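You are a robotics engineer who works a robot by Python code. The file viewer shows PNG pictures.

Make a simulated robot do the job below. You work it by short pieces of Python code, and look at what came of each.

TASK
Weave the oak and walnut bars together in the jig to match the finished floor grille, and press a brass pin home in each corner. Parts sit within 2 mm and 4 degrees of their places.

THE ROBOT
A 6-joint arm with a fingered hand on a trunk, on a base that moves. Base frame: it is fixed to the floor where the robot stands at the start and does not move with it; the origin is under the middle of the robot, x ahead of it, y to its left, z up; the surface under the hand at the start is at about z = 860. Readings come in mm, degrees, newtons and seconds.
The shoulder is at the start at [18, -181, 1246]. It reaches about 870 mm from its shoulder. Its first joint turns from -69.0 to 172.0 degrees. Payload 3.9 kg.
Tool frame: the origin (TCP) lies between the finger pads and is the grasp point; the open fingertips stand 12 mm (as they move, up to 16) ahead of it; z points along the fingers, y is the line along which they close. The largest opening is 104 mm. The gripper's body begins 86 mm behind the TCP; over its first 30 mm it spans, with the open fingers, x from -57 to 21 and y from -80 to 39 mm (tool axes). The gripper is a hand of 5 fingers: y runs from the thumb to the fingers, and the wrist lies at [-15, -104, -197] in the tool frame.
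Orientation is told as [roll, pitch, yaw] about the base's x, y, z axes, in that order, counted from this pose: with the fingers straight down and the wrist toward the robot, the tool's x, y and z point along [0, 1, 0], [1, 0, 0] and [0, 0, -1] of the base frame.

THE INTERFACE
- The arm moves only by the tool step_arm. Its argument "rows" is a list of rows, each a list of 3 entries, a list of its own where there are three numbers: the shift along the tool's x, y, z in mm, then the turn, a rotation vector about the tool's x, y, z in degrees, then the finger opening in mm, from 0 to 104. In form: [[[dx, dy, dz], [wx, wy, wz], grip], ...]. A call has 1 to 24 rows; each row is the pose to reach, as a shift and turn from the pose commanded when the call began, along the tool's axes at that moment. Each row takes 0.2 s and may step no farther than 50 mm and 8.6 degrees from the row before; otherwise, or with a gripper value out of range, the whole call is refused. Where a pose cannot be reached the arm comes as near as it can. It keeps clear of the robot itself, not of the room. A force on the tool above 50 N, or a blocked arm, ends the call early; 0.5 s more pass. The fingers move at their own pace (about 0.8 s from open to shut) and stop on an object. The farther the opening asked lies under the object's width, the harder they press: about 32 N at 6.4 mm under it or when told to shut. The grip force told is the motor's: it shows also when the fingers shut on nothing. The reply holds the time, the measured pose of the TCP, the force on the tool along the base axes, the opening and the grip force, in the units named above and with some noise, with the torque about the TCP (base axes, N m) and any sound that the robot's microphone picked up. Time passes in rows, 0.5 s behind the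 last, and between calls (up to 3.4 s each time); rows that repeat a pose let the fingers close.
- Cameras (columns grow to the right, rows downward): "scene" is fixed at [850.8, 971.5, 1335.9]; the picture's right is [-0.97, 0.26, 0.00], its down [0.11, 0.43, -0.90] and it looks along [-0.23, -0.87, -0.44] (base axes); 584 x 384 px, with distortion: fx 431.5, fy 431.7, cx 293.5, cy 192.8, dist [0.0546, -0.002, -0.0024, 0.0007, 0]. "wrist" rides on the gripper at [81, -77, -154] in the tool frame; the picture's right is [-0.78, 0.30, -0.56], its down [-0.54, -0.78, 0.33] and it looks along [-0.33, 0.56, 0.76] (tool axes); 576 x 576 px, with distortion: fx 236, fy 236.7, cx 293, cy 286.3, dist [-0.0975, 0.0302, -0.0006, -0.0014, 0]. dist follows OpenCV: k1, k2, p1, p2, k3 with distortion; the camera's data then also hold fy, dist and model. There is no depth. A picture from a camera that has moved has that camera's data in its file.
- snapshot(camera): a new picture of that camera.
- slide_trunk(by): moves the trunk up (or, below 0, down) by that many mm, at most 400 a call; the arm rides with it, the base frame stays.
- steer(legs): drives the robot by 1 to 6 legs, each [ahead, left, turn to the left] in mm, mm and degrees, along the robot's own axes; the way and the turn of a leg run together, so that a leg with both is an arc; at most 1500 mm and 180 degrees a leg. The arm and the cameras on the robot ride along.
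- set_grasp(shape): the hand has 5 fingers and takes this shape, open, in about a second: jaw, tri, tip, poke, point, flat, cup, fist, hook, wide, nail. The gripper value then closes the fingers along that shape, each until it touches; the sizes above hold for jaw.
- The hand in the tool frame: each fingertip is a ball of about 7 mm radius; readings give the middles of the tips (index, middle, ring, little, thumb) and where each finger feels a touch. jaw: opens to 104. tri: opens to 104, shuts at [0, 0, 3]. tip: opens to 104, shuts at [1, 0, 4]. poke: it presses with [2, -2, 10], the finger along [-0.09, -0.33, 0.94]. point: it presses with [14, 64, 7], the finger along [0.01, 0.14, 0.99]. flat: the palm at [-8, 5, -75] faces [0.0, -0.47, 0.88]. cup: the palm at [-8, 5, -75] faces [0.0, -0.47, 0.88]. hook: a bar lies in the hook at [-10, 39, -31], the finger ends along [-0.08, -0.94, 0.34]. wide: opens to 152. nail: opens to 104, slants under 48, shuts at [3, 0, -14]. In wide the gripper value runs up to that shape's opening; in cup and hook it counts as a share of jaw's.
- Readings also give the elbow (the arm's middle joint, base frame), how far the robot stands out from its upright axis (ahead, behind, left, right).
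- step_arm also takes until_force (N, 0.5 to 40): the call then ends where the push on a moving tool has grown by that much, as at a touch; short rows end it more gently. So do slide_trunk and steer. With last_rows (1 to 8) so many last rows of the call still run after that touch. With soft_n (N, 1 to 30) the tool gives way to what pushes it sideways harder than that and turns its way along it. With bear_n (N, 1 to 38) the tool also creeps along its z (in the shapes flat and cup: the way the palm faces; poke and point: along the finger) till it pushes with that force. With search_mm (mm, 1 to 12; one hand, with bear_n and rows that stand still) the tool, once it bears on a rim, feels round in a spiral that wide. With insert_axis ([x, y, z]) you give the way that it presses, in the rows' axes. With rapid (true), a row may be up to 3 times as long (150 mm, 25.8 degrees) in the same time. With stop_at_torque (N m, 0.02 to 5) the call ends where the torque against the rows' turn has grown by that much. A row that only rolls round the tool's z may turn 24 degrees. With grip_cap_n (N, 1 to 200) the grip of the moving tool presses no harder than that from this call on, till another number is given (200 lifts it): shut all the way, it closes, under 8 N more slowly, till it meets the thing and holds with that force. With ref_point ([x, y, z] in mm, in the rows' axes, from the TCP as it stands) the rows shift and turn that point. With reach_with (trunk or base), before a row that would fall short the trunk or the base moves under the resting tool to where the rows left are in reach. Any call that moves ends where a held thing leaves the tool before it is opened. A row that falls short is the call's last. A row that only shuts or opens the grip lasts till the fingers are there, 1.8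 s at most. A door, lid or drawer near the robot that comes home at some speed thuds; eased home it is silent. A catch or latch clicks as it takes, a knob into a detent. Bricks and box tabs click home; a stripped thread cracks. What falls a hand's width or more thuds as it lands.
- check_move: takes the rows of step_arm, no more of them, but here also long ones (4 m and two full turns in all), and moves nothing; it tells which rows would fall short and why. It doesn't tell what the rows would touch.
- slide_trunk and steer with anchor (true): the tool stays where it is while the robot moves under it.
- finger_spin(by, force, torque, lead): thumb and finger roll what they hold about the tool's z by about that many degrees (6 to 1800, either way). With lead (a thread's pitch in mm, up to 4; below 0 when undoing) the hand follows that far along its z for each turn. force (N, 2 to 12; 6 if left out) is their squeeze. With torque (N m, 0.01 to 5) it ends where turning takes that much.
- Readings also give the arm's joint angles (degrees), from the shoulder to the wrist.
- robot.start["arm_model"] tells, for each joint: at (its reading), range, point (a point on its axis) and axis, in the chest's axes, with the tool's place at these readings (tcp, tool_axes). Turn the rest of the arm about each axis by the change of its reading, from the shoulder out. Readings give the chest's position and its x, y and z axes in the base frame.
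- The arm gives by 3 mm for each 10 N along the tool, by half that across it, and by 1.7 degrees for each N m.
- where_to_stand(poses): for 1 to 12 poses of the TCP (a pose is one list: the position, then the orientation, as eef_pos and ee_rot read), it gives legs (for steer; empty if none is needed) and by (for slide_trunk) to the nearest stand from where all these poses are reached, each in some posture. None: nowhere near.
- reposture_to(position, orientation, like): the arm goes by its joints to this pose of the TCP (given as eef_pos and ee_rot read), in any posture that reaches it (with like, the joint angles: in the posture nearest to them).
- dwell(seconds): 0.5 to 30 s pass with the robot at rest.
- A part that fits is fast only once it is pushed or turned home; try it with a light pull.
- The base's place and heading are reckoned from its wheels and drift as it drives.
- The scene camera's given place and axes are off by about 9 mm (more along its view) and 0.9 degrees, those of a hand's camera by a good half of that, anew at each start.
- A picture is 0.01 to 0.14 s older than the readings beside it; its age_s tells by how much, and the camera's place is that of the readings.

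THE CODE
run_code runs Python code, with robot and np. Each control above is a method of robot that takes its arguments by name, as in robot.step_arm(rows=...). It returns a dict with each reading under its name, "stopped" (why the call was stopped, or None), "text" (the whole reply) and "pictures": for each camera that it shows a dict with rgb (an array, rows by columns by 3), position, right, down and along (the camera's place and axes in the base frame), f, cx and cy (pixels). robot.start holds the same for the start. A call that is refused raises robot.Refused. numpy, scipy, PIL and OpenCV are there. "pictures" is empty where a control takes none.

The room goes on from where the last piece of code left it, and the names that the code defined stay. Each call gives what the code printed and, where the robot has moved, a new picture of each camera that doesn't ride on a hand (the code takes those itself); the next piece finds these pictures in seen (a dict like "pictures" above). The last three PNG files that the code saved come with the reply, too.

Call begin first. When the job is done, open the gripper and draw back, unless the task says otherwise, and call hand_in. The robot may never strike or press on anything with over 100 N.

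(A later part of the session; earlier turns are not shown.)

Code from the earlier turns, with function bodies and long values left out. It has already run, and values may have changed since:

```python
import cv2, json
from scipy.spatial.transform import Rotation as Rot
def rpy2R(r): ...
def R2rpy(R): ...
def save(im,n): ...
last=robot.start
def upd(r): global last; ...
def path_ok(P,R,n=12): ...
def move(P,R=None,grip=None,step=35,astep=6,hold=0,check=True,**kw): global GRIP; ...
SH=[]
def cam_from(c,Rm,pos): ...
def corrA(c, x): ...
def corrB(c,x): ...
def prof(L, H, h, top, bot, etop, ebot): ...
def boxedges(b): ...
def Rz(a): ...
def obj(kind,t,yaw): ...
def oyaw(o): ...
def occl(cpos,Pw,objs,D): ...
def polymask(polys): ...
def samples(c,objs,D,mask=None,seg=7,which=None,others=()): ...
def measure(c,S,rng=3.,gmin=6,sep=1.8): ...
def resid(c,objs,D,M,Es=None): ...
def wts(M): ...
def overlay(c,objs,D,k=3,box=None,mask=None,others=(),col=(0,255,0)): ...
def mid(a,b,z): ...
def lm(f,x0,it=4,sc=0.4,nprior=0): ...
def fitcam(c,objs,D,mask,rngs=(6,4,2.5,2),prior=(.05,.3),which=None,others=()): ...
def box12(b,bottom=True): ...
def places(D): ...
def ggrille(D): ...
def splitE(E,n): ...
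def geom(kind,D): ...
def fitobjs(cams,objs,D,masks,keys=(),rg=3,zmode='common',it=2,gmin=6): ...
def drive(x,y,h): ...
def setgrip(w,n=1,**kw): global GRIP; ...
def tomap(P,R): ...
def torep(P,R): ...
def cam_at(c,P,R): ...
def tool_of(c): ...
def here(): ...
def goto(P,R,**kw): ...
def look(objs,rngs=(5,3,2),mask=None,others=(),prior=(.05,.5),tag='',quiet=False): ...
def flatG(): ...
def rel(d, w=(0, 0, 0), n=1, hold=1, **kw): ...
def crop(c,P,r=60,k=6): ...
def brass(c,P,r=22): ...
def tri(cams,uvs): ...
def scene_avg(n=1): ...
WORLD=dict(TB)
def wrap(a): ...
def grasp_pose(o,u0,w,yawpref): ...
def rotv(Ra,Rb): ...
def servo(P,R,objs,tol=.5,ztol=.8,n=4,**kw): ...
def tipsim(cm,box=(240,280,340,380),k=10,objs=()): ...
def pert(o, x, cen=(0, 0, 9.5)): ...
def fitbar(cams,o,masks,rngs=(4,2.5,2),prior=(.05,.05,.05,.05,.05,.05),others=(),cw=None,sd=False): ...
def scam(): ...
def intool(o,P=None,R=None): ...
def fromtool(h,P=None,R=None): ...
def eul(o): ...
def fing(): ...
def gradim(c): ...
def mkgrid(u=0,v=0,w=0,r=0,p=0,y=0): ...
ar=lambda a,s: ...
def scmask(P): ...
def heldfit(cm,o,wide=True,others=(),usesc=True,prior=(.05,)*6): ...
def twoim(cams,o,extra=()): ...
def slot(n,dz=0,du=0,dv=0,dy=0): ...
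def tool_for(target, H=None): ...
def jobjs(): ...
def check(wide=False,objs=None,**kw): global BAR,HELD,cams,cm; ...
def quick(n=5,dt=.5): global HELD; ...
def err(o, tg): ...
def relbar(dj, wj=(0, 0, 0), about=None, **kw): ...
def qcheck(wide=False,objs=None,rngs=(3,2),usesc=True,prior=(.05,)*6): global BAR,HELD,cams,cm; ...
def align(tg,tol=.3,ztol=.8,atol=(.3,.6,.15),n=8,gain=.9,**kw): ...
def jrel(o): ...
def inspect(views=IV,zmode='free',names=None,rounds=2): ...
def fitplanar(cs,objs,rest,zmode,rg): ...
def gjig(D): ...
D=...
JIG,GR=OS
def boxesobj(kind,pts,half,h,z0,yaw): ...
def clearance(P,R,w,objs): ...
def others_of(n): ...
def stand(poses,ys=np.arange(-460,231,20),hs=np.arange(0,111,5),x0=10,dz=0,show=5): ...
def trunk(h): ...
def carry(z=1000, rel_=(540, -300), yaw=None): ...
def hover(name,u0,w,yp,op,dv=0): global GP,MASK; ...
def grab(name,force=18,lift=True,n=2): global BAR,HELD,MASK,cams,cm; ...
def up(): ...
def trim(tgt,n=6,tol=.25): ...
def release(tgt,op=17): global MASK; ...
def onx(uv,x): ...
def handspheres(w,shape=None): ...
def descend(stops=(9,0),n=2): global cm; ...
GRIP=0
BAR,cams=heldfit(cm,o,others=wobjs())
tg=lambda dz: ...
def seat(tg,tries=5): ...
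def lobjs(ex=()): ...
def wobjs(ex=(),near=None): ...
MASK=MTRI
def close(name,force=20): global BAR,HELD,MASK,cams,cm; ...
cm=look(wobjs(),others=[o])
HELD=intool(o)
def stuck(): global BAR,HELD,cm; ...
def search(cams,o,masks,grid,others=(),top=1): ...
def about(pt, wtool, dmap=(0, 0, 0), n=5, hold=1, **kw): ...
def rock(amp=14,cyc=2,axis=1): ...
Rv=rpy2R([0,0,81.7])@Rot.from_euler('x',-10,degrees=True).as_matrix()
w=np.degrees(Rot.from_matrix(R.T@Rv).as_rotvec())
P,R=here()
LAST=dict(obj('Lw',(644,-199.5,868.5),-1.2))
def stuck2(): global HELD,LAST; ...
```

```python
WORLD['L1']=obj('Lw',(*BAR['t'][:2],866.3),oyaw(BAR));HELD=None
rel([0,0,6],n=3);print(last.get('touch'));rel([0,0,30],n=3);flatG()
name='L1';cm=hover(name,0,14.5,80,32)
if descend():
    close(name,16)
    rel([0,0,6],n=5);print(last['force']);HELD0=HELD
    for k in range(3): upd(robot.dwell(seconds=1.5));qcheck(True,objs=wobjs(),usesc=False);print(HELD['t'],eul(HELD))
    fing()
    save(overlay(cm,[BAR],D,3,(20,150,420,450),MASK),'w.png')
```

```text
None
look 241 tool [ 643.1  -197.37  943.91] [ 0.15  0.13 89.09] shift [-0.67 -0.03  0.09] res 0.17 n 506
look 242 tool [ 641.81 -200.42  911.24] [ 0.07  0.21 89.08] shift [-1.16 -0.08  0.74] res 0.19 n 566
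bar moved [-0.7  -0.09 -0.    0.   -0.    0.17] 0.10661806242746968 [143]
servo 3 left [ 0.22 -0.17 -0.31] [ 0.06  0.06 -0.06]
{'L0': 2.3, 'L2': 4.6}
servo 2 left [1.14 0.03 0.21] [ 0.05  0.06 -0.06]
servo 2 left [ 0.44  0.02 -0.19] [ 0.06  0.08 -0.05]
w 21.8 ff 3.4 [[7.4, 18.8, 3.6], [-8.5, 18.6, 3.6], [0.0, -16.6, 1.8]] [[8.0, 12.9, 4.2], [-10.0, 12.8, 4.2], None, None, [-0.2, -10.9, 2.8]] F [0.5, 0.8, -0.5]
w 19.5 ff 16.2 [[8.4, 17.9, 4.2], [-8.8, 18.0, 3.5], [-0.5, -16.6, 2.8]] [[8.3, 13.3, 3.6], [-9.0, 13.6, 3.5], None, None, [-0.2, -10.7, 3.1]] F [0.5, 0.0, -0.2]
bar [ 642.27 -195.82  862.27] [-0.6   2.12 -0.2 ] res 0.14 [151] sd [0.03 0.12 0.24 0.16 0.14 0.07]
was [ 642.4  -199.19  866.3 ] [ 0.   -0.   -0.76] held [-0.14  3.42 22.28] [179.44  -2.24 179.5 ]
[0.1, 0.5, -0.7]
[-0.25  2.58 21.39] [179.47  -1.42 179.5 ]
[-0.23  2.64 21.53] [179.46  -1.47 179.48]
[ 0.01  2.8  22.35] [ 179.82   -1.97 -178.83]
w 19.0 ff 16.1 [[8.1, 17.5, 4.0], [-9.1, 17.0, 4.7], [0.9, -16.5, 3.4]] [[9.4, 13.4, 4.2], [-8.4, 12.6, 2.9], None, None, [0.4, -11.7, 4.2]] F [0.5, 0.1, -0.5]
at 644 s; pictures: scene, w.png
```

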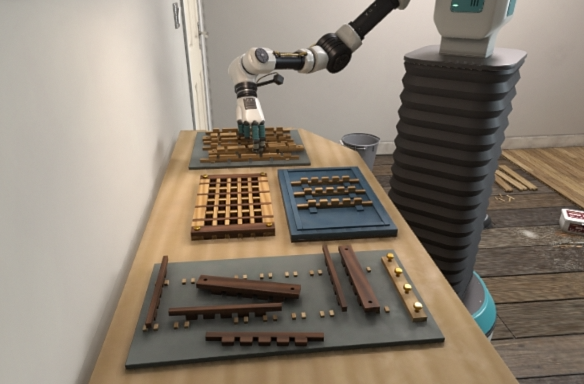

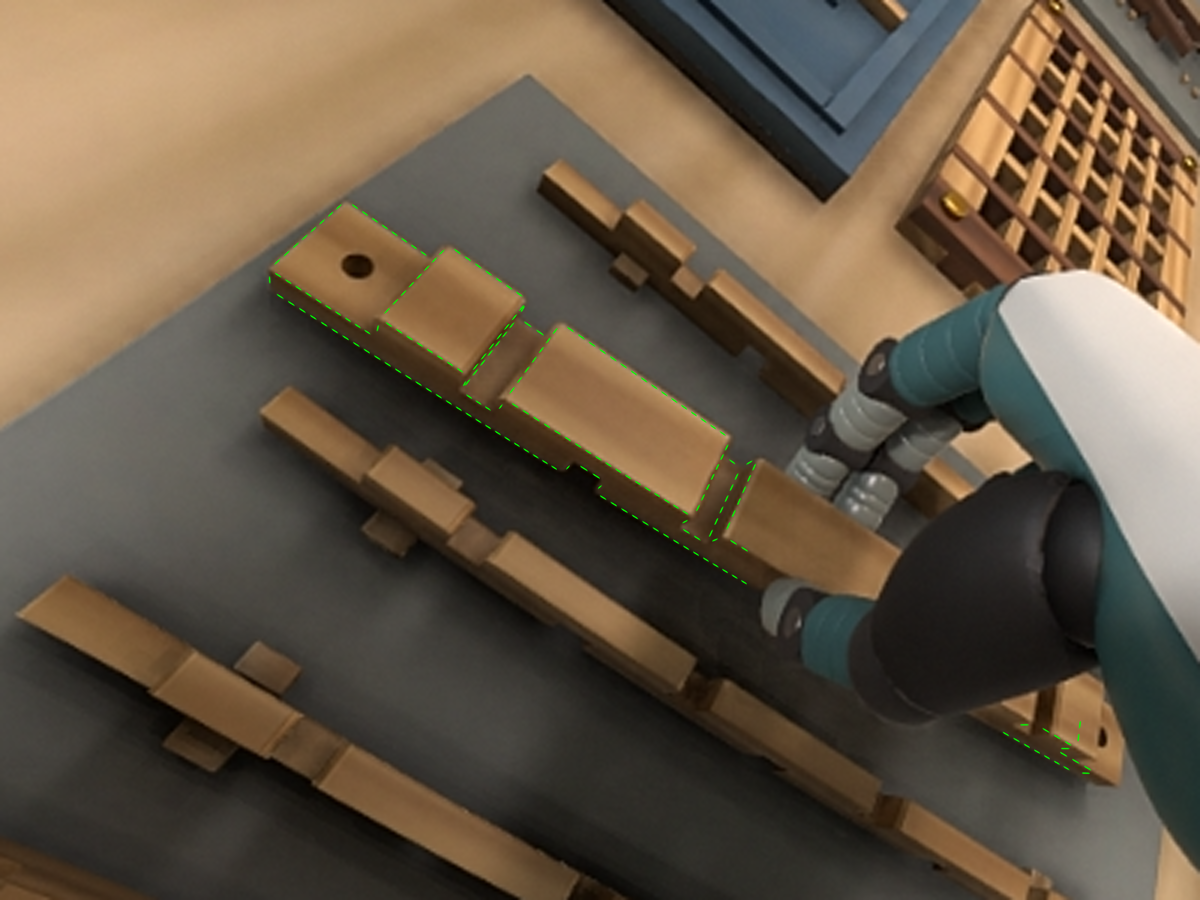

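```python
PALM=[(384,375),(396,418),(418,452),(445,468),(453,510),(498,576),(576,576),(576,330),(530,328),(435,266),(385,233),(370,236),(352,242),(335,253)]
MHOLD=polymask([PALM+[(310,262),(290,286),(280,303),(276,315),(279,328),(276,340),(280,354),(286,361),(300,367),(308,381),(325,387),(352,381)]])
MWIDE=polymask([PALM+[(310,260),(290,283),(279,303),(277,325),(271,345),(273,360),(285,373),(301,381),(309,391),(326,394),(354,386)]])
MTRI=polymask([PALM+[(310,260),(290,283),(277,303),(274,330),(269,350),(271,371),(285,382),(305,390),(315,401),(335,401),(360,388)]])
def fitbar(cams,o,masks,rngs=(4,2.5,2),prior=(.05,)*6,others=(),cw=None,extra=None):
    x=np.zeros(6);pr=np.array(prior,float);ne=len(extra(o)) if extra else 0
    for rg in rngs:
        oo=pert(o,x);Ms=[measure(c,samples(c,[oo],D,m,seg=5,others=others),rg if c['rgb'].shape[1]==576 else min(rg,2)) for c,m in zip(cams,masks)]
        ws=[wts(M)*(1 if cw is None else cw[i]) for i,M in enumerate(Ms)]
        x,r,A=lm(lambda x:np.concatenate([resid(c,[pert(o,x)],D,M)*w for c,M,w in zip(cams,Ms,ws)]+[x*pr]+([extra(pert(o,x))] if extra else [])),x,2,max(.25,rg/6),6+ne)
    return pert(o,x),x,float(np.median(np.abs(r[:-6-ne]))),[len(M['k']) for M in Ms],.2*np.sqrt(np.diag(np.linalg.inv(A)))
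GW=None;GWT=1.
def gripw(o,P,R): return ((P+R@[0,0,3.6]-o['t'])@o['R'])[2]
def heldfit(cm,o,wide=True,others=(),usesc=True,prior=(.05,)*6):
    cams=[cm];masks=[MASK];P,R=tool_of(cm)
    if usesc: cams.append(scam());masks.append(scmask((P,R)))
    if GW is not None: o=pert(o,np.array([0,0,gripw(o,P,R)-GW,0,0,0]))
    if wide:
        o,g,s=search(cams,o,masks,mkgrid(ar(2,1),ar(4,.8),0,ar(8,8),0,ar(8,.5)),others)
        o,g2,s=search(cams,o,masks,mkgrid(0,ar(1.6,.8),0 if GW is not None else ar(3,1),ar(6,3),ar(4,.5),ar(1.5,.3)),others)
    o,x,e,n,sd=fitbar(cams,o,masks,(2.5,2,1.5),prior,others,cw=[1,.7],extra=(lambda q:np.array([GWT*(gripw(q,P,R)-GW)])) if GW is not None else None)
    print('bar',o['t'],eul(o),'res %.2f'%e,n,'sd',sd,'w %.1f'%gripw(o,P,R))
    return o,cams
MASK=MWIDE;GW=14.6
for GWT in (3,1,.1):
    BAR,cams=heldfit(cm,BAR,True,usesc=False);HELD=intool(BAR);print(HELD['t'],eul(HELD))
GWT=1.
save(overlay(cm,[BAR],D,4,(90,200,420,440),MASK),'w.png')
```

```text
bar [ 641.3  -197.88  872.28] [-0.08 -0.54 -2.87] res 0.07 [167] sd [0.04 0.03 0.05 0.12 0.05 0.02] w 14.6
[ 0.28  1.1  18.2 ] [ 179.97    0.4  -177.83]
bar [ 641.31 -197.87  872.26] [-0.07 -0.53 -2.86] res 0.08 [167] sd [0.04 0.04 0.08 0.12 0.05 0.02] w 14.6
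[ 0.27  1.11 18.22] [ 179.98    0.39 -177.83]
bar [ 641.3  -197.87  872.27] [-0.07 -0.54 -2.86] res 0.07 [167] sd [0.04 0.04 0.08 0.12 0.05 0.02] w 14.6
[ 0.27  1.11 18.21] [ 179.98    0.4  -177.83]
at 644 s; pictures: w.png
```

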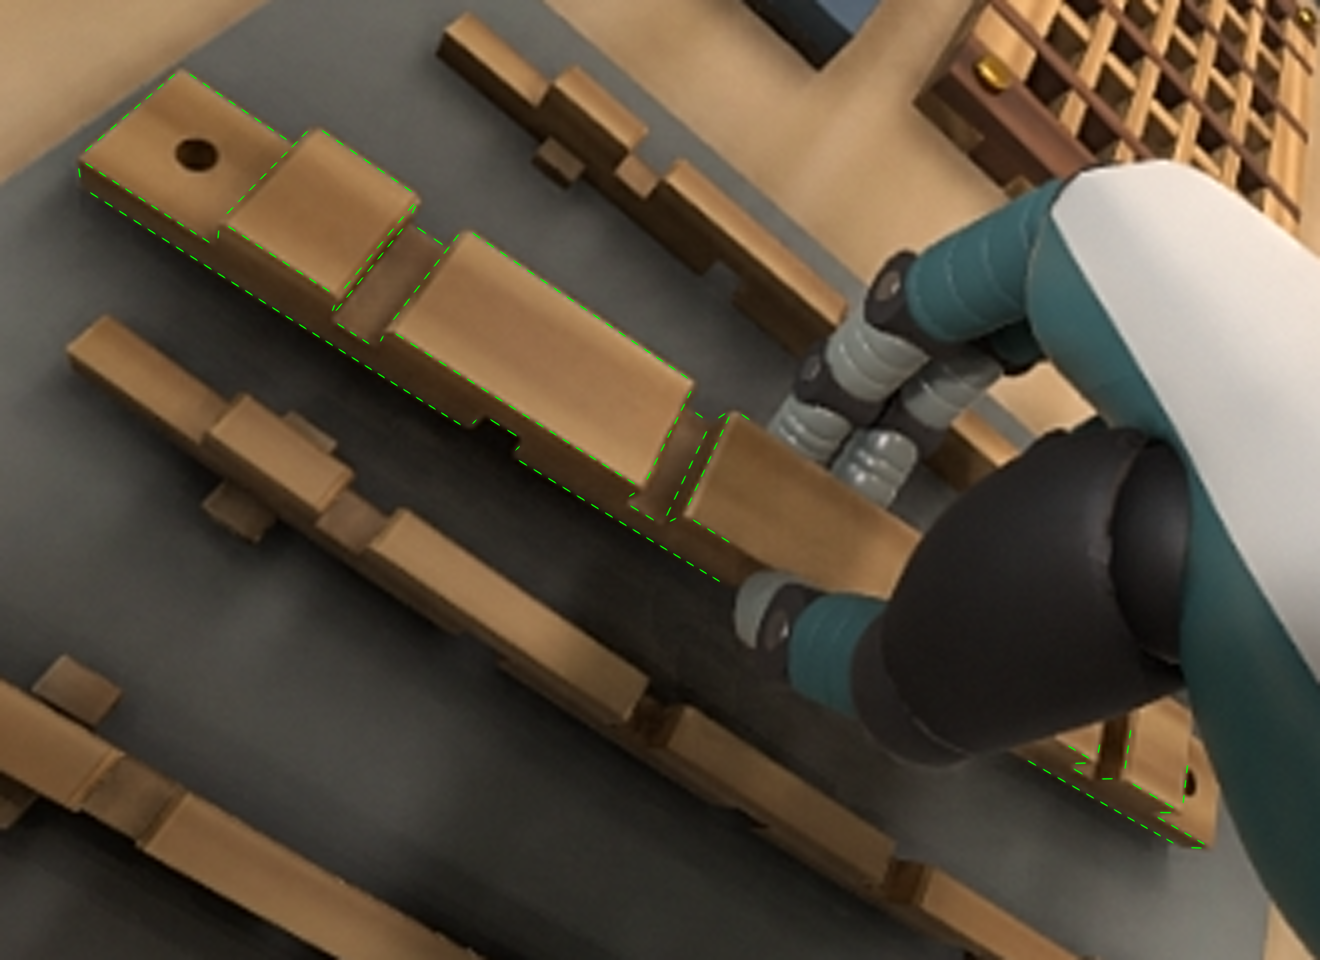

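```python
def close(name,force=16,w=None):
    global MASK,HELD,BAR,cams,cm,GW
    o=WORLD[name];GW=gripw(o,*here())
    setgrip(0,grip_cap_n=3);fing()
    setgrip(0,2,grip_cap_n=8);setgrip(0,2,grip_cap_n=force);fing()
    WORLD.pop(name);MASK=MHOLD if o['kind'][1]=='n' else MWIDE
    cm=look(wobjs(),others=[o],quiet=True);BAR,cams=heldfit(cm,o,others=wobjs(),usesc=here()[0][1]>-60);HELD=intool(BAR);print('was',o['t'],eul(o),'held',HELD['t'],eul(HELD))
ps=[]
for n in ('Lw1','Lw0'):
    P,R=grasp_pose(slot(n),0,15,0);ps+=[(P,R),(P+[0,0,70],R)]
LST=stand(ps,hs=np.arange(25,56,5),x0=-80,show=4)
rel([0,0,70],n=7);flatG()
bx,by,bh=last['robot x, y, heading']
move(Rz(bh)@np.array([540,-300,975])+[bx,by,0],bh-30,step=25,astep=4)
drive(*LST);flatG()
P,R=tool_for(slot('Lw1',55));print(P,R2rpy(R))
goto(P,R,step=25,astep=4)
check(True,rngs=(8,6,4,2));fing()
def jim(cams,o,box=(60,170,430,480),k=4):
    a=overlay(cams[0],[o]+jobjs(),D,k,box,MASK)
    if len(cams)<2: return a
    b=overlay(cams[1],[o]+[q for n,q in WORLD.items() if n[0]=='@'],D,a.shape[1]/150,(262,150,412,245))
    return np.vstack([a,cv2.resize(b,(a.shape[1],b.shape[0]))])
save(jim(cams,BAR,k=3),'w.png')
```

```text
stand -66 100 40 margin 23 [  2.   0. 104. -27. -80.  46.]
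  stand -56 180 30 margin 23 [ -0.  -0. 107. -22. -77.  37.]
  stand -61 140 35 margin 23 [  1.  -0. 105. -25. -78.  42.]
  stand -64 120 40 margin 22 [ -1.   3. 106. -24. -80.  47.]
base [-57.6, 91.6, 40.2] None [589.0, 290.0, 288.0, 363.0]
[454.54 139.9  951.49] [ 0.4  -0.03 -5.52]
look 257 tool [452.11 145.2  954.77] [ 0.26  0.08 -5.05] shift [-1.91  5.05  2.59] res 0.13 n 498
bar [453.13 145.66 936.55] [  0.45   1.12 -94.95] res 0.10 [159, 20] sd [0.04 0.04 0.08 0.12 0.05 0.03] w 14.6
   held [ 0.47  1.   18.22] [-179.47   -0.86  179.9 ]
w 18.8 ff 16.1 [[9.9, 16.4, 2.8], [-8.4, 16.8, 4.2], [0.2, -16.9, 3.4]] [[8.5, 12.1, 3.9], [-8.6, 11.6, 3.9], None, None, [0.8, -12.1, 3.5]] F [-0.7, 1.1, -1.4]
at 655 s; pictures: scene, w.png
```

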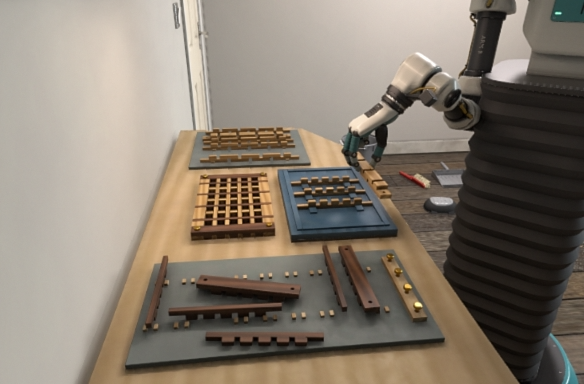

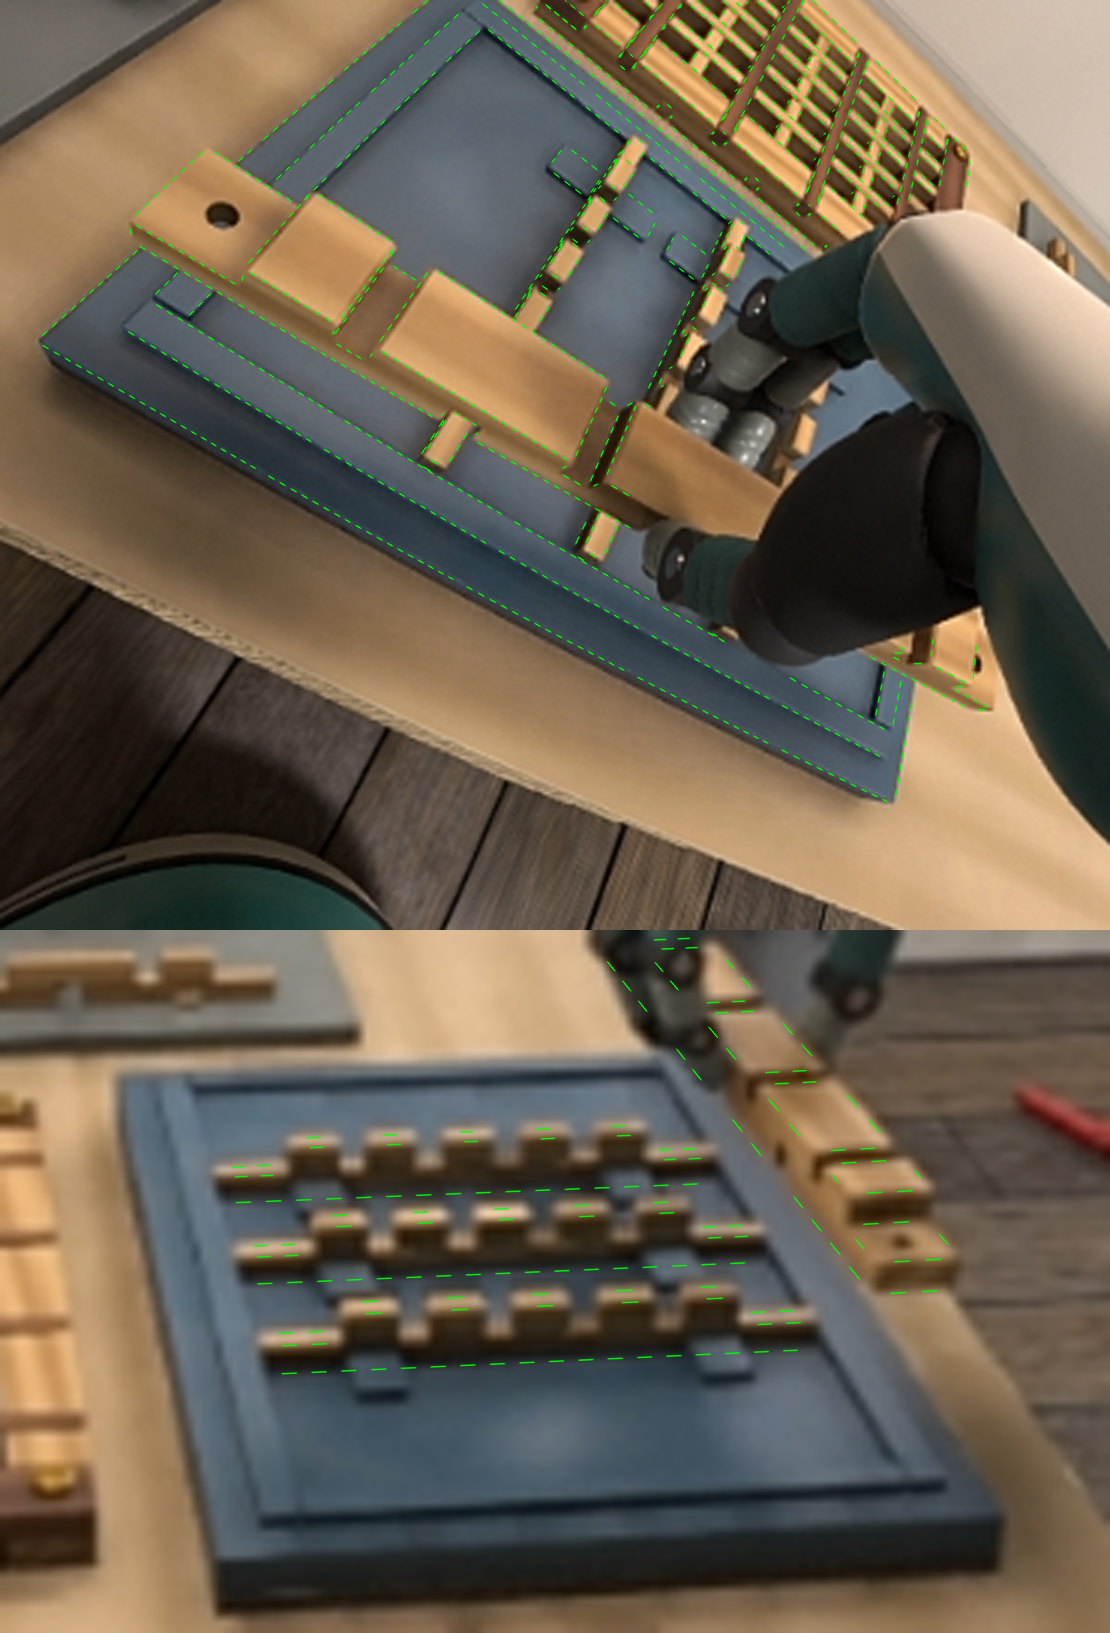

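```python
tg=lambda dz:slot('Lw1',dz,.16,-.15)
align(tg(26),tol=.7,ztol=1.5,atol=(.4,1.5,.3),n=4,wide=True)
align(tg(13),tol=.3,ztol=.7,atol=(.3,1.2,.2),n=8);fing()
save(jim(cams,BAR,k=3),'w.png')
```

```text
0 err [ -4.91  -3.33 -32.26] [ 0.46  1.14 -2.75] F [-0.01, 0.02, -1.08]
1 err [-0.37 -1.67 -3.75] [-0.22  0.3  -0.34] F [-0.33, -0.28, -0.64]
2 err [ 0.09  0.62 -0.73] [ 0.19 -0.24  0.15] F [-0.03, -0.15, -0.73]
0 err [  0.07   0.6  -13.73] [ 0.21 -0.24  0.16] F [0.17, 0.3, -0.12]
1 err [-0.57  0.46 -2.44] [0.14 0.23 0.16] F [-0.36, 0.08, -0.79]
2 err [-0.26  0.32  0.07] [ 0.09  0.49 -0.28] F [-0.21, 0.18, 1.81]
3 err [0.67 1.23 0.58] [10.69  0.81  0.39] F [-0.48, 0.53, 1.36]
4 err [0.05 0.82 1.14] [ 3.81 -0.68  0.47] F [0.58, 0.09, 2.03]
5 err [0.51 0.26 0.08] [ 2.1  -0.57 -0.09] F [0.8, -0.75, 2.84]
6 err [ 0.61 -0.64 -0.44] [ 0.8  -0.09  0.61] F [0.7, 0.24, 1.95]
7 err [-0.42 -1.74 -0.8 ] [-14.57   0.12  -0.93] F [0.4, -0.26, 4.36]
8 err [-0.92 -0.13  1.18] [-2.27  0.87 -0.26] F [-0.06, 0.26, -0.62]
w 19.0 ff 15.3 [[8.2, 17.2, 2.5], [-8.6, 16.9, 4.2], [-0.1, -17.3, 2.8]] [[7.8, 11.2, 2.9], [-9.0, 12.1, 3.8], None, None, [0.0, -12.5, 3.1]] F [0.0, 0.4, -0.5]
at 671 s; pictures: scene, w.png
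```

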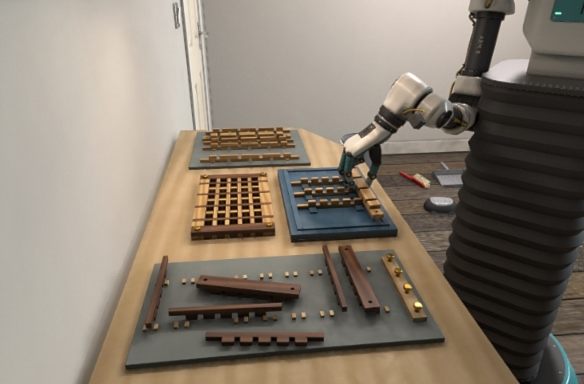

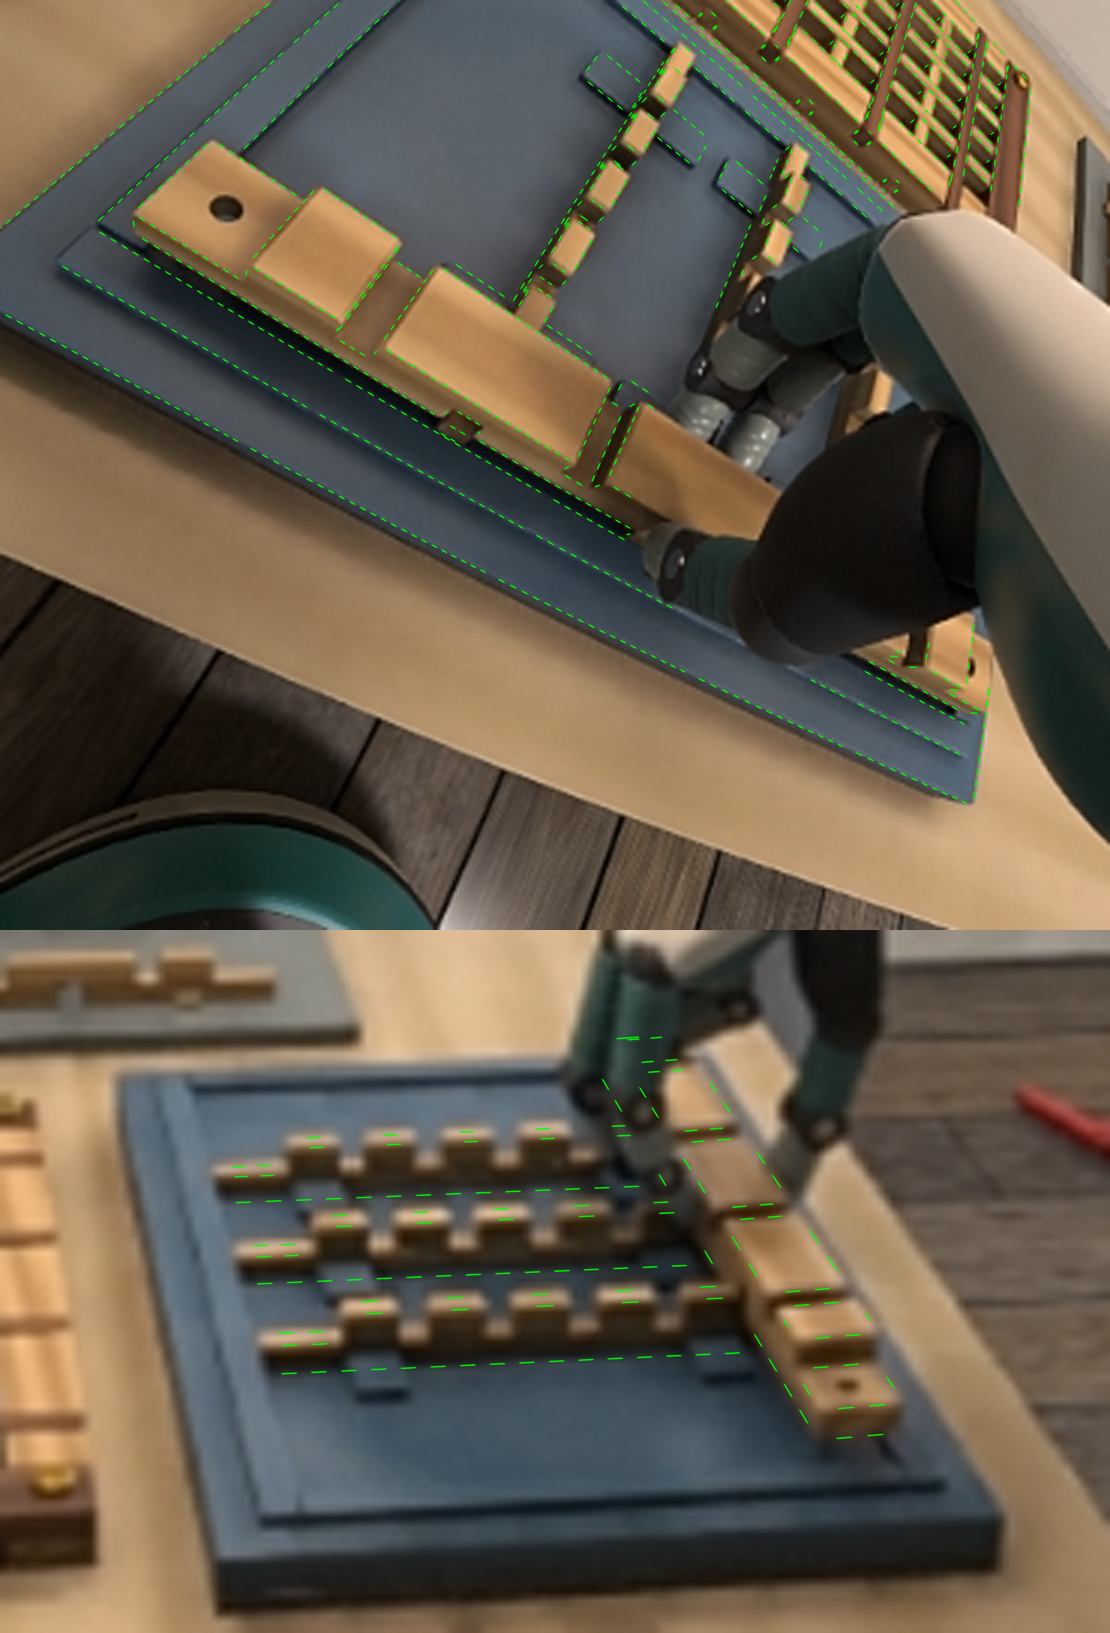

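```python
print(R2rpy(here()[1]),HELD['t'],eul(HELD))
rel([0,0,12],n=4)
qcheck(True,prior=(.05,.05,.05,.3,.05,.05));print(HELD['t'],eul(HELD),err(BAR,tg(0)))
names=['@O0','@O1','@O2']
os_,e=fitplanar([cm,cams[1]][:1],[WORLD[n] for n in names],[JIG,BAR],'fixed',3)
for n,o in zip(names,os_): print(n,*jrel(o),'was',*jrel(WORLD[n]))
for c in SH[-12:-1]: print(c['i'],c['read'].get('touch'),c['read']['ee_rot'])
save(jim(cams,BAR,k=3),'w.png')
```

```text
[-1.14  3.28 -7.11] [ 0.27  0.84 18.29] [-178.99   -2.04 -179.7 ]
[ 0.26  0.87 18.33] [-178.97   -2.02 -179.69] (array([ -0.51,  -0.3 , -23.86]), array([-2.27,  0.86, -0.26]))
numpy/_core/fromnumeric.py:3860: RuntimeWarning: Mean of empty slice.
  return _methods._mean(a, axis=axis, dtype=dtype,
numpy/_core/_methods.py:144: RuntimeWarning: invalid value encountered in scalar divide
  ret = ret.dtype.type(ret / rcount)
@O0 [-59.81  -0.47   0.  ] 0.09313499515081958 was [-59.81  -0.47   0.  ] 0.09313499515081958
@O1 [ 0.41 -0.09  0.  ] -0.05836874509196832 was [ 0.26 -0.48  0.  ] 0.06346135504873018
@O2 [59.9  -0.05  0.  ] 0.0005358000202591029 was [60.04 -0.33  0.  ] 0.023721172489004516
259 [[9.0, 11.9, 3.6], [-7.7, 13.3, 3.9], None, None, [0.7, -12.1, 3.3]] [-0.6, 0.3, -7.7]
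260 [[8.6, 13.1, 3.8], [-7.8, 12.2, 3.9], None, None, [0.4, -11.6, 3.3]] [-1.1, 0.0, -8.2]
261 [[9.4, 12.0, 4.2], [-8.3, 12.0, 4.4], None, None, [0.7, -12.2, 2.7]] [-1.1, 0.0, -8.2]
262 [[9.2, 11.9, 4.2], [-8.3, 12.3, 4.5], None, None, [1.1, -11.9, 2.6]] [-0.5, 0.0, -8.2]
263 [[7.9, 14.0, 4.5], [-7.4, 12.0, 4.1], None, None, [1.1, -12.4, 2.6]] [-0.7, 0.3, -7.9]
264 [[8.0, 13.4, 4.1], [-9.9, 12.2, 3.6], None, None, [0.9, -12.0, 2.6]] [-1.3, 0.4, -7.9]
265 [[8.1, 14.1, 4.3], [-8.3, 13.2, 3.7], None, None, [-0.4, -12.6, 2.4]] [-2.0, 10.2, -8.0]
266 [[8.4, 13.4, 3.7], [-8.4, 14.1, 4.2], None, None, [0.0, -11.8, 2.0]] [-1.4, 13.7, -7.4]
267 [[6.8, 14.0, 3.7], [-8.4, 13.7, 3.2], None, None, [0.3, -12.1, 3.0]] [-1.1, 15.3, -7.3]
268 [[7.3, 12.8, 3.9], [-8.1, 14.9, 3.8], None, None, [0.4, -12.3, 3.2]] [-0.9, 16.2, -6.6]
269 [[7.8, 11.2, 2.9], [-9.0, 12.1, 3.8], None, None, [0.0, -12.5, 3.1]] [-1.1, 3.1, -7.4]
at 673 s; pictures: scene, w.png
```

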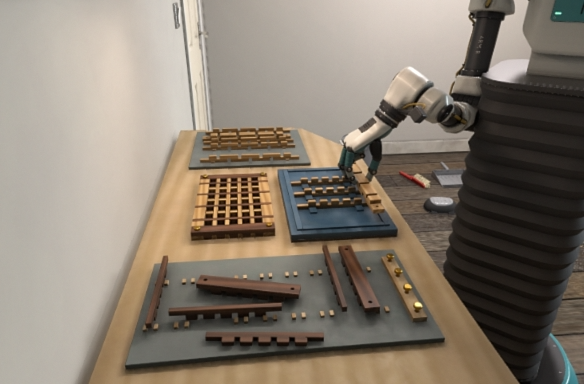

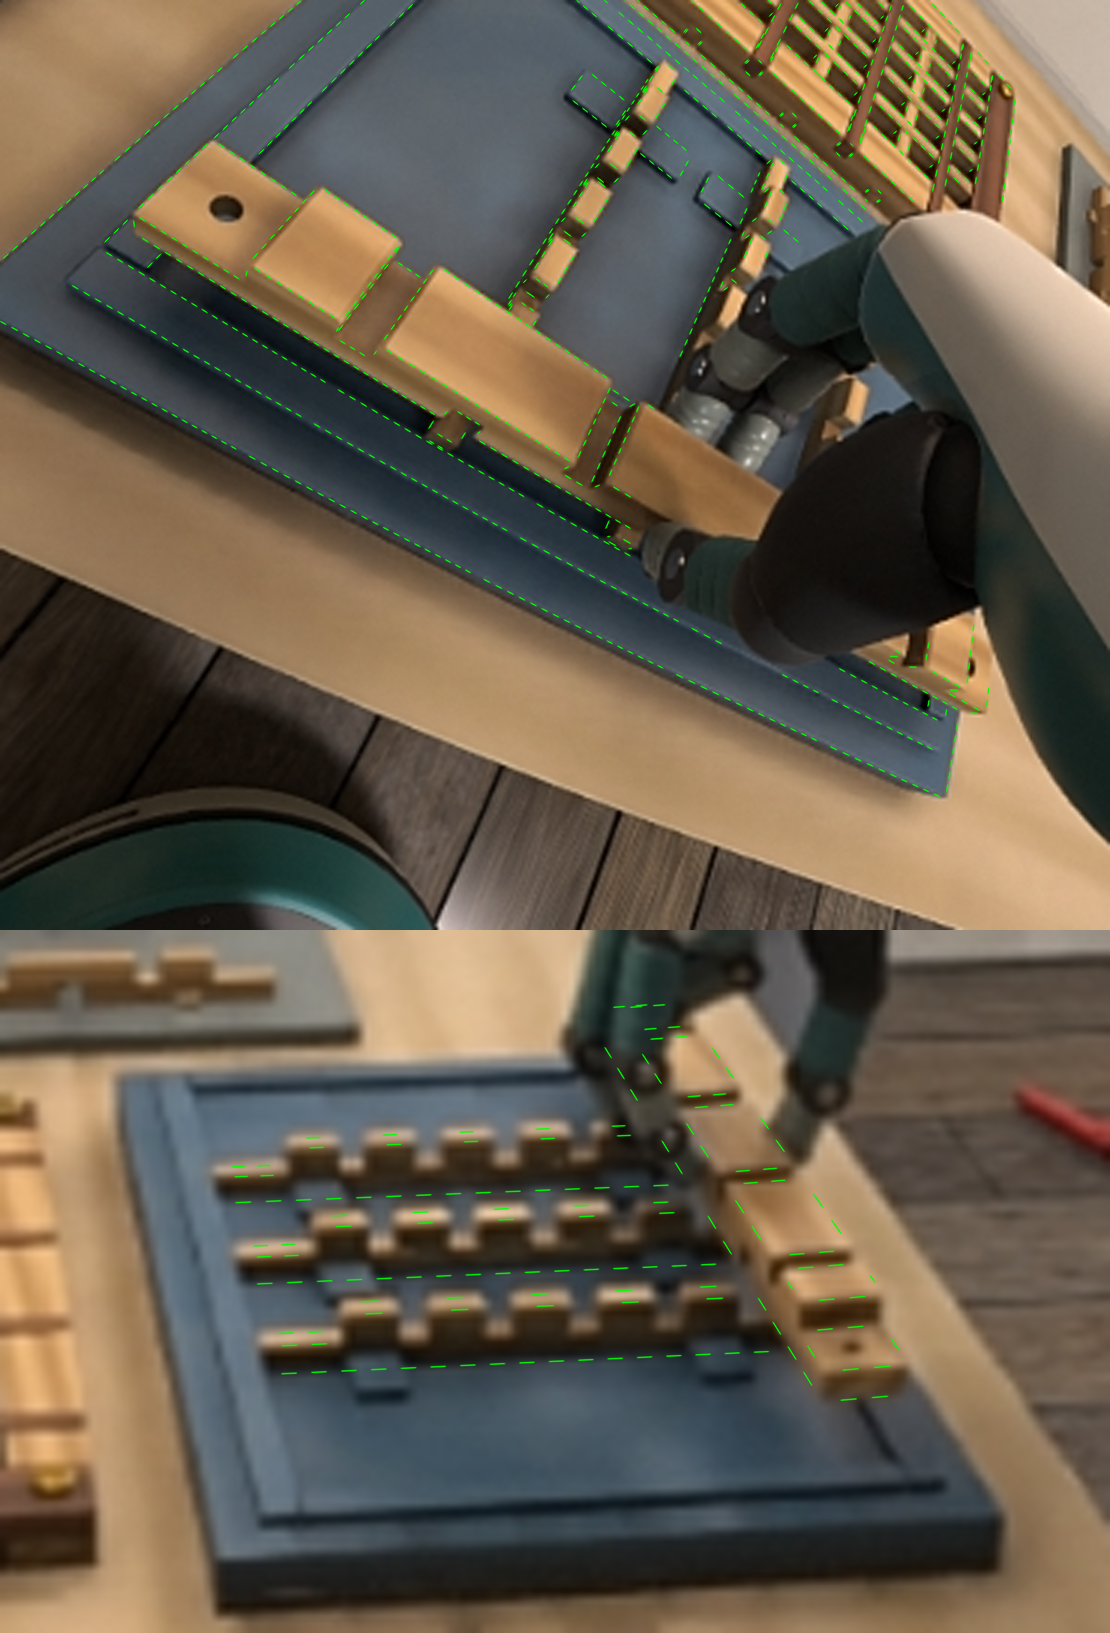

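```python
FP=(.05,.05,.05,1.,.2,.05)
def align(tg,tol=(.3,.3),ztol=.8,atol=(.3,1.5,.15),n=8,gain=.85,wide=False,fmax=1.5,show=True):
    tol=np.broadcast_to(tol,2)
    for k in range(n+1):
        H0=HELD;qcheck(wide,prior=(.05,)*6 if wide else FP)
        if not wide and np.abs(rotv(H0['R'],HELD['R'])).max()>1.5: qcheck(True)
        d,w=err(BAR,tg);F=np.array(last.get('mean force',last['force']))
        if show: print(k,'err',d,w,'F',F)
        wb=np.abs(BAR['R'].T@JIG['R']@w)
        if (np.abs(d[:2])<tol).all() and abs(d[2])<ztol and wb[0]<atol[1] and wb[1]<atol[0] and wb[2]<atol[2]: return True
        if F[2]>fmax: print('contact',last.get('touch'));return False
        if k<n:
            wl=BAR['R'].T@JIG['R']@w;wl=np.clip(wl*[.7,.8,.85],[-3,-3,-8],[3,3,8]);wl[np.abs(wl)<[.4,.1,.05]]=0
            relbar(d*gain,JIG['R'].T@BAR['R']@wl)
    return False
align(tg(22),tol=.7,ztol=1.5,atol=(.4,1.5,.3),n=3)
setgrip(0,2,grip_cap_n=7)
ok=align(tg(14.6),tol=(.25,.35),ztol=.7,atol=(.3,1.5,.2),n=10);print(ok);fing()
```

```text
0 err [-0.16 -0.23 -1.93] [-2.43  0.63 -0.57] F [ 0.06  0.32 -0.67]
1 err [-0.08  0.81  0.05] [-0.58 -0.07  0.15] F [-0.03 -0.03 -0.88]
2 err [ 0.12 -0.31  0.59] [-0.61 -0.05  0.15] F [ 0.2  -0.07 -0.81]
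0 err [-0.37 -0.13 -6.59] [-1.5  -0.9   0.15] F [-0.26 -0.26 -0.89]
1 err [-1.02 -0.66 -1.42] [-0.75 -0.32 -0.99] F [ 0.07 -0.11 -0.86]
2 err [0.62 0.51 0.33] [-0.45  0.12 -0.29] F [-0.07 -0.05 -0.73]
3 err [ 0.14  0.33 -0.13] [ 0.17 -0.31  0.06] F [-0.33  0.29 -0.82]
4 err [ 0.11  0.31 -0.21] [ 0.34 -0.34  0.08] F [-0.39 -0.04 -1.04]
5 err [ 0.31 -0.78  0.04] [ 0.6  -0.05  1.01] F [-0.18  0.15 -0.86]
6 err [-0.97 -0.14 -0.47] [ 0.09 -0.3   0.79] F [-0.36 -0.21 -0.32]
7 err [ 0.43 -0.55 -0.91] [ 0.   -0.42  0.13] F [-0.05  0.04 -0.81]
8 err [ 0.37 -0.61  0.09] [0.04 0.11 0.11] F [ 0.27  0.24 -1.03]
9 err [-0.72  0.41  0.47] [0.03 0.21 0.25] F [ 0.38  0.08 -0.73]
10 err [-0.17  0.26  0.49] [ 0.2  -0.19 -0.88] F [ 0.11  0.1  -0.73]
False
w 18.8 ff 6.7 [[8.9, 17.9, 4.0], [-7.6, 18.6, 4.5], [0.5, -17.0, 2.7]] [[8.9, 12.0, 3.8], [-7.5, 12.6, 2.8], None, None, [1.5, -12.1, 3.0]] F [0.3, 0.6, 0.2]
at 688 s; pictures: scene
```

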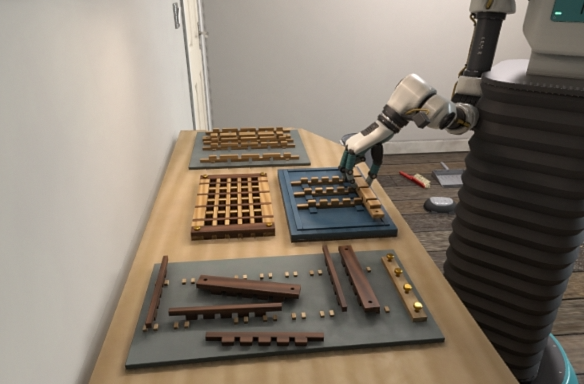

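```python
ok=align(tg(14.4),tol=(.3,.45),ztol=.9,atol=(.45,1.5,.3),n=20);print(ok)
def after(n,kind):
    global BAR,cm,MASK,HELD,GW
    MASK=MTRI;HELD=None;GW=None;o=tg(0)
    cm=look(jobjs(),quiet=True,others=[o]);cams=[cm,scam()];ms=[MASK,scmask(here())]
    o,g,s=search(cams,o,ms,mkgrid(ar(2,1),ar(2,1),np.arange(0,13,1.5),ar(8,8),ar(4,1),ar(1,.5)),jobjs())
    o,x,e,n_,sd=fitbar(cams,o,ms,(2.5,2,1.5),others=jobjs());BAR=o;print('after',err(o,tg(0)),e,n_);return cams
if ok:
    r=setgrip(32,2);print(r['text'][-300:]);fing()
    cams=after('Lw1','Lw');save(jim(cams,BAR,k=3),'w.png')
```

```text
0 err [-0.17  0.24  0.29] [ 0.16 -0.16 -0.9 ] F [-0.03 -0.14 -0.48]
1 err [ 0.14  0.12 -0.08] [ 0.1  -0.13 -0.41] F [-0.16  0.25 -0.25]
2 err [-0.45  0.03 -0.15] [0.13 0.25 0.15] F [ 0.11  0.51 -0.72]
3 err [ 0.53 -0.31  0.14] [ 0.02 -0.24  0.14] F [ 0.23  0.02 -0.66]
4 err [ 0.55 -0.25  0.1 ] [ 0.02 -0.25  0.14] F [-0.08 -0.34 -0.95]
5 err [ 0.13 -0.37  0.1 ] [0.03 0.18 0.19] F [-0.03 -0.09 -1.11]
True
w a turn about the tool's z of: [70.0, -150.0]
trunk travel left (down, up): [-446.0, 11.0]
robot x, y, heading: [-57.6, 91.6, 40.2]
stands out: [467.0, 290.0, 288.0, 360.0]
chest position: [-81.1, 71.6, 1343.4]
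chest axes: [[0.7653, 0.6437, -0.0009], [-0.6437, 0.7653, 0.0021], [0.002, -0.001, 1.0]]
w 30.7 ff 0.2 [[8.6, 23.4, 3.8], [-8.0, 22.8, 3.8], [-0.3, -23.7, 3.5]] None F [0.8, -0.6, 0.3]
after (array([-0.02, -0.25, -0.33]), array([ 0.18, -0.18,  0.27])) 0.10209479025820031 [139, 19]
at 696 s; pictures: scene, w.png
```

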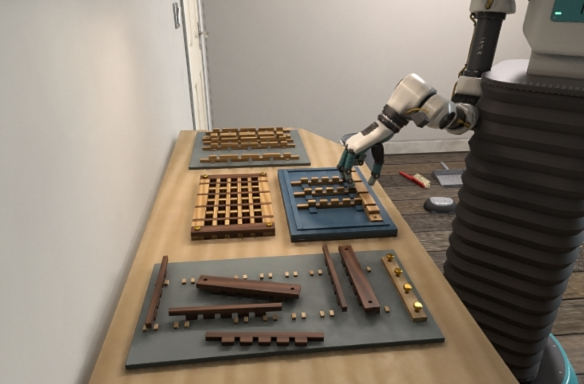

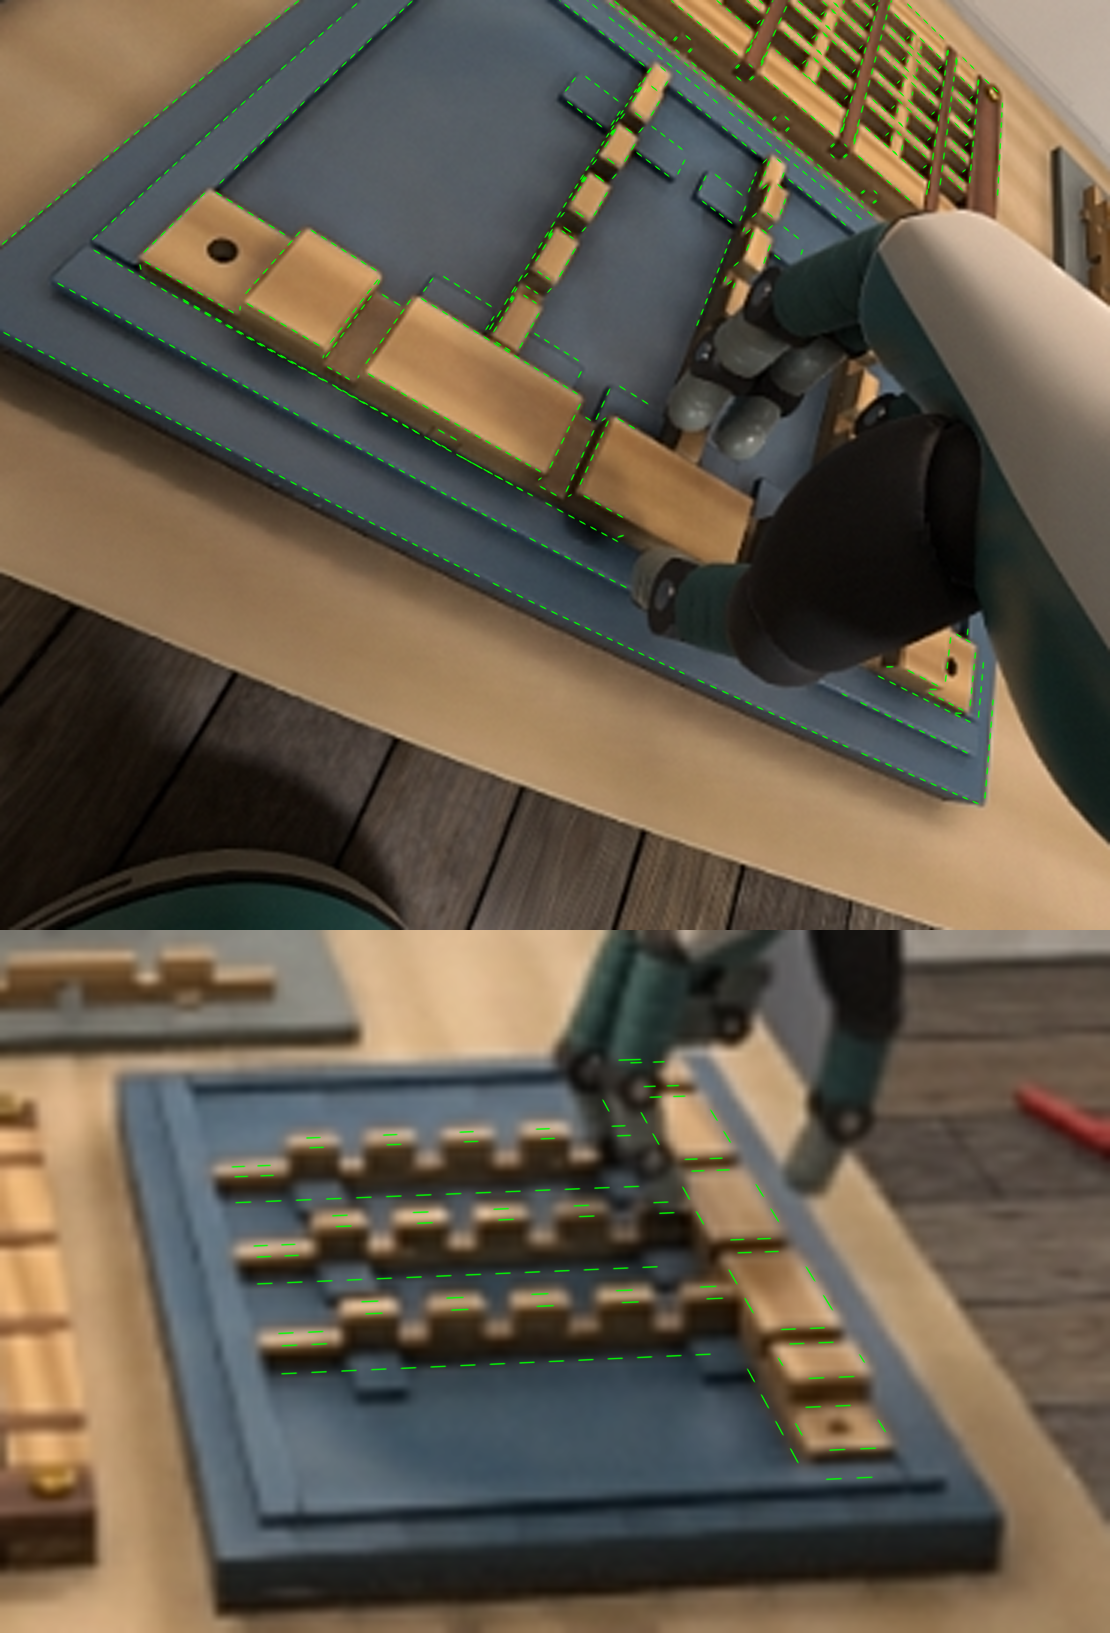

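```python
def placed(n):
    WORLD['@'+n]=obj(places(D)[n][0],(*BAR['t'][:2],JIG['t'][2]),oyaw(BAR))
    rel([0,0,10],n=3);rel([0,0,30],n=2,);setgrip(24);flatG()
placed('Lw1')
IVL=[([560,70,950],-8),([570,150,950],30),([560,200,950],65)]
cs=inspect(IVL,zmode='fixed')
flatG();carry(1000,(560,-300),yaw=30)
drive(-14,-170,45);flatG()
name='L0';cm=hover(name,0,15.3,80,17)
if descend():
    close(name,16)
    rel([0,0,9],n=6);print(last['force'])
    for k in range(2): upd(robot.dwell(seconds=1.));qcheck(True,objs=wobjs(),usesc=False);print(HELD['t'],eul(HELD))
    fing()
    save(overlay(cm,[BAR],D,4,(90,190,420,440),MASK),'w.png')
```

```text
@O0 [-60.03  -0.43   0.  ] 0.08160068845928947
@O2 [60.16 -0.45  0.  ] -0.07089835601468053
@O1 [ 0.38 -0.4   0.  ] 0.24925475469780167
@Lw1 [ 0.09 72.94  0.  ] -0.2399445886695446
base [-22.4, -165.1, 44.5] None [622.0, 323.0, 284.0, 410.0]
look 295 tool [ 670.66 -154.98  941.7 ] [-0.05 -0.1  81.52] shift [-0.61 -2.39 -2.22] res 0.12 n 300
look 296 tool [ 671.36 -149.03  913.22] [ 0.16  0.01 81.99] shift [1.36 0.   0.72] res 0.11 n 336
bar moved [-0.36 -0.06 -0.   -0.   -0.   -0.05] 0.09861736868320736 [112]
servo 4 left [ 0.51 -0.22 -0.14] [-0.04 -0.3  -0.23]
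{}
servo 2 left [-0.04  0.03  0.12] [-0.1   0.01  0.3 ]
servo 2 left [ 1.21 -0.31 -0.57] [-0.02 -0.04 -0.22]
w 1.9 ff 3.0 [[8.5, 9.0, 3.6], [-9.2, 7.8, 4.2], [0.2, -11.3, 3.4]] [[9.5, 3.2, 4.2], [-8.0, 3.3, 5.1], None, None, [0.0, -4.6, 3.0]] F [1.0, 0.3, 0.0]
w 1.0 ff 15.5 [[9.9, 7.8, 4.5], [-9.2, 7.7, 4.4], [0.0, -10.1, 2.9]] [[8.9, 3.9, 3.8], [-9.6, 3.0, 4.2], None, None, [0.2, -5.0, 3.2]] F [0.4, 0.4, -0.7]
bar [ 669.33 -149.66  867.93] [-0.64 -0.15 -8.42] res 0.12 [128] sd [0.07 0.07 0.15 0.18 0.12 0.06] w 15.7
was [ 669.83 -150.03  866.3 ] [-0.   -0.   -8.22] held [-1.13 -0.34 19.26] [ 179.3     0.5  -179.64]
[-0.4, -0.4, 0.4]
[-1.09 -0.65 19.2 ] [ 178.49    0.4  -179.87]
[-0.95 -0.54 19.34] [ 178.6     0.29 -179.41]
w 0.7 ff 16.4 [[9.9, 7.8, 4.5], [-8.0, 7.5, 3.9], [0.5, -10.2, 2.8]] [[8.9, 1.8, 3.8], [-7.8, 3.5, 3.9], None, None, [1.4, -4.4, 2.5]] F [-0.2, 0.0, 0.2]
at 736 s; pictures: scene, w.png
```

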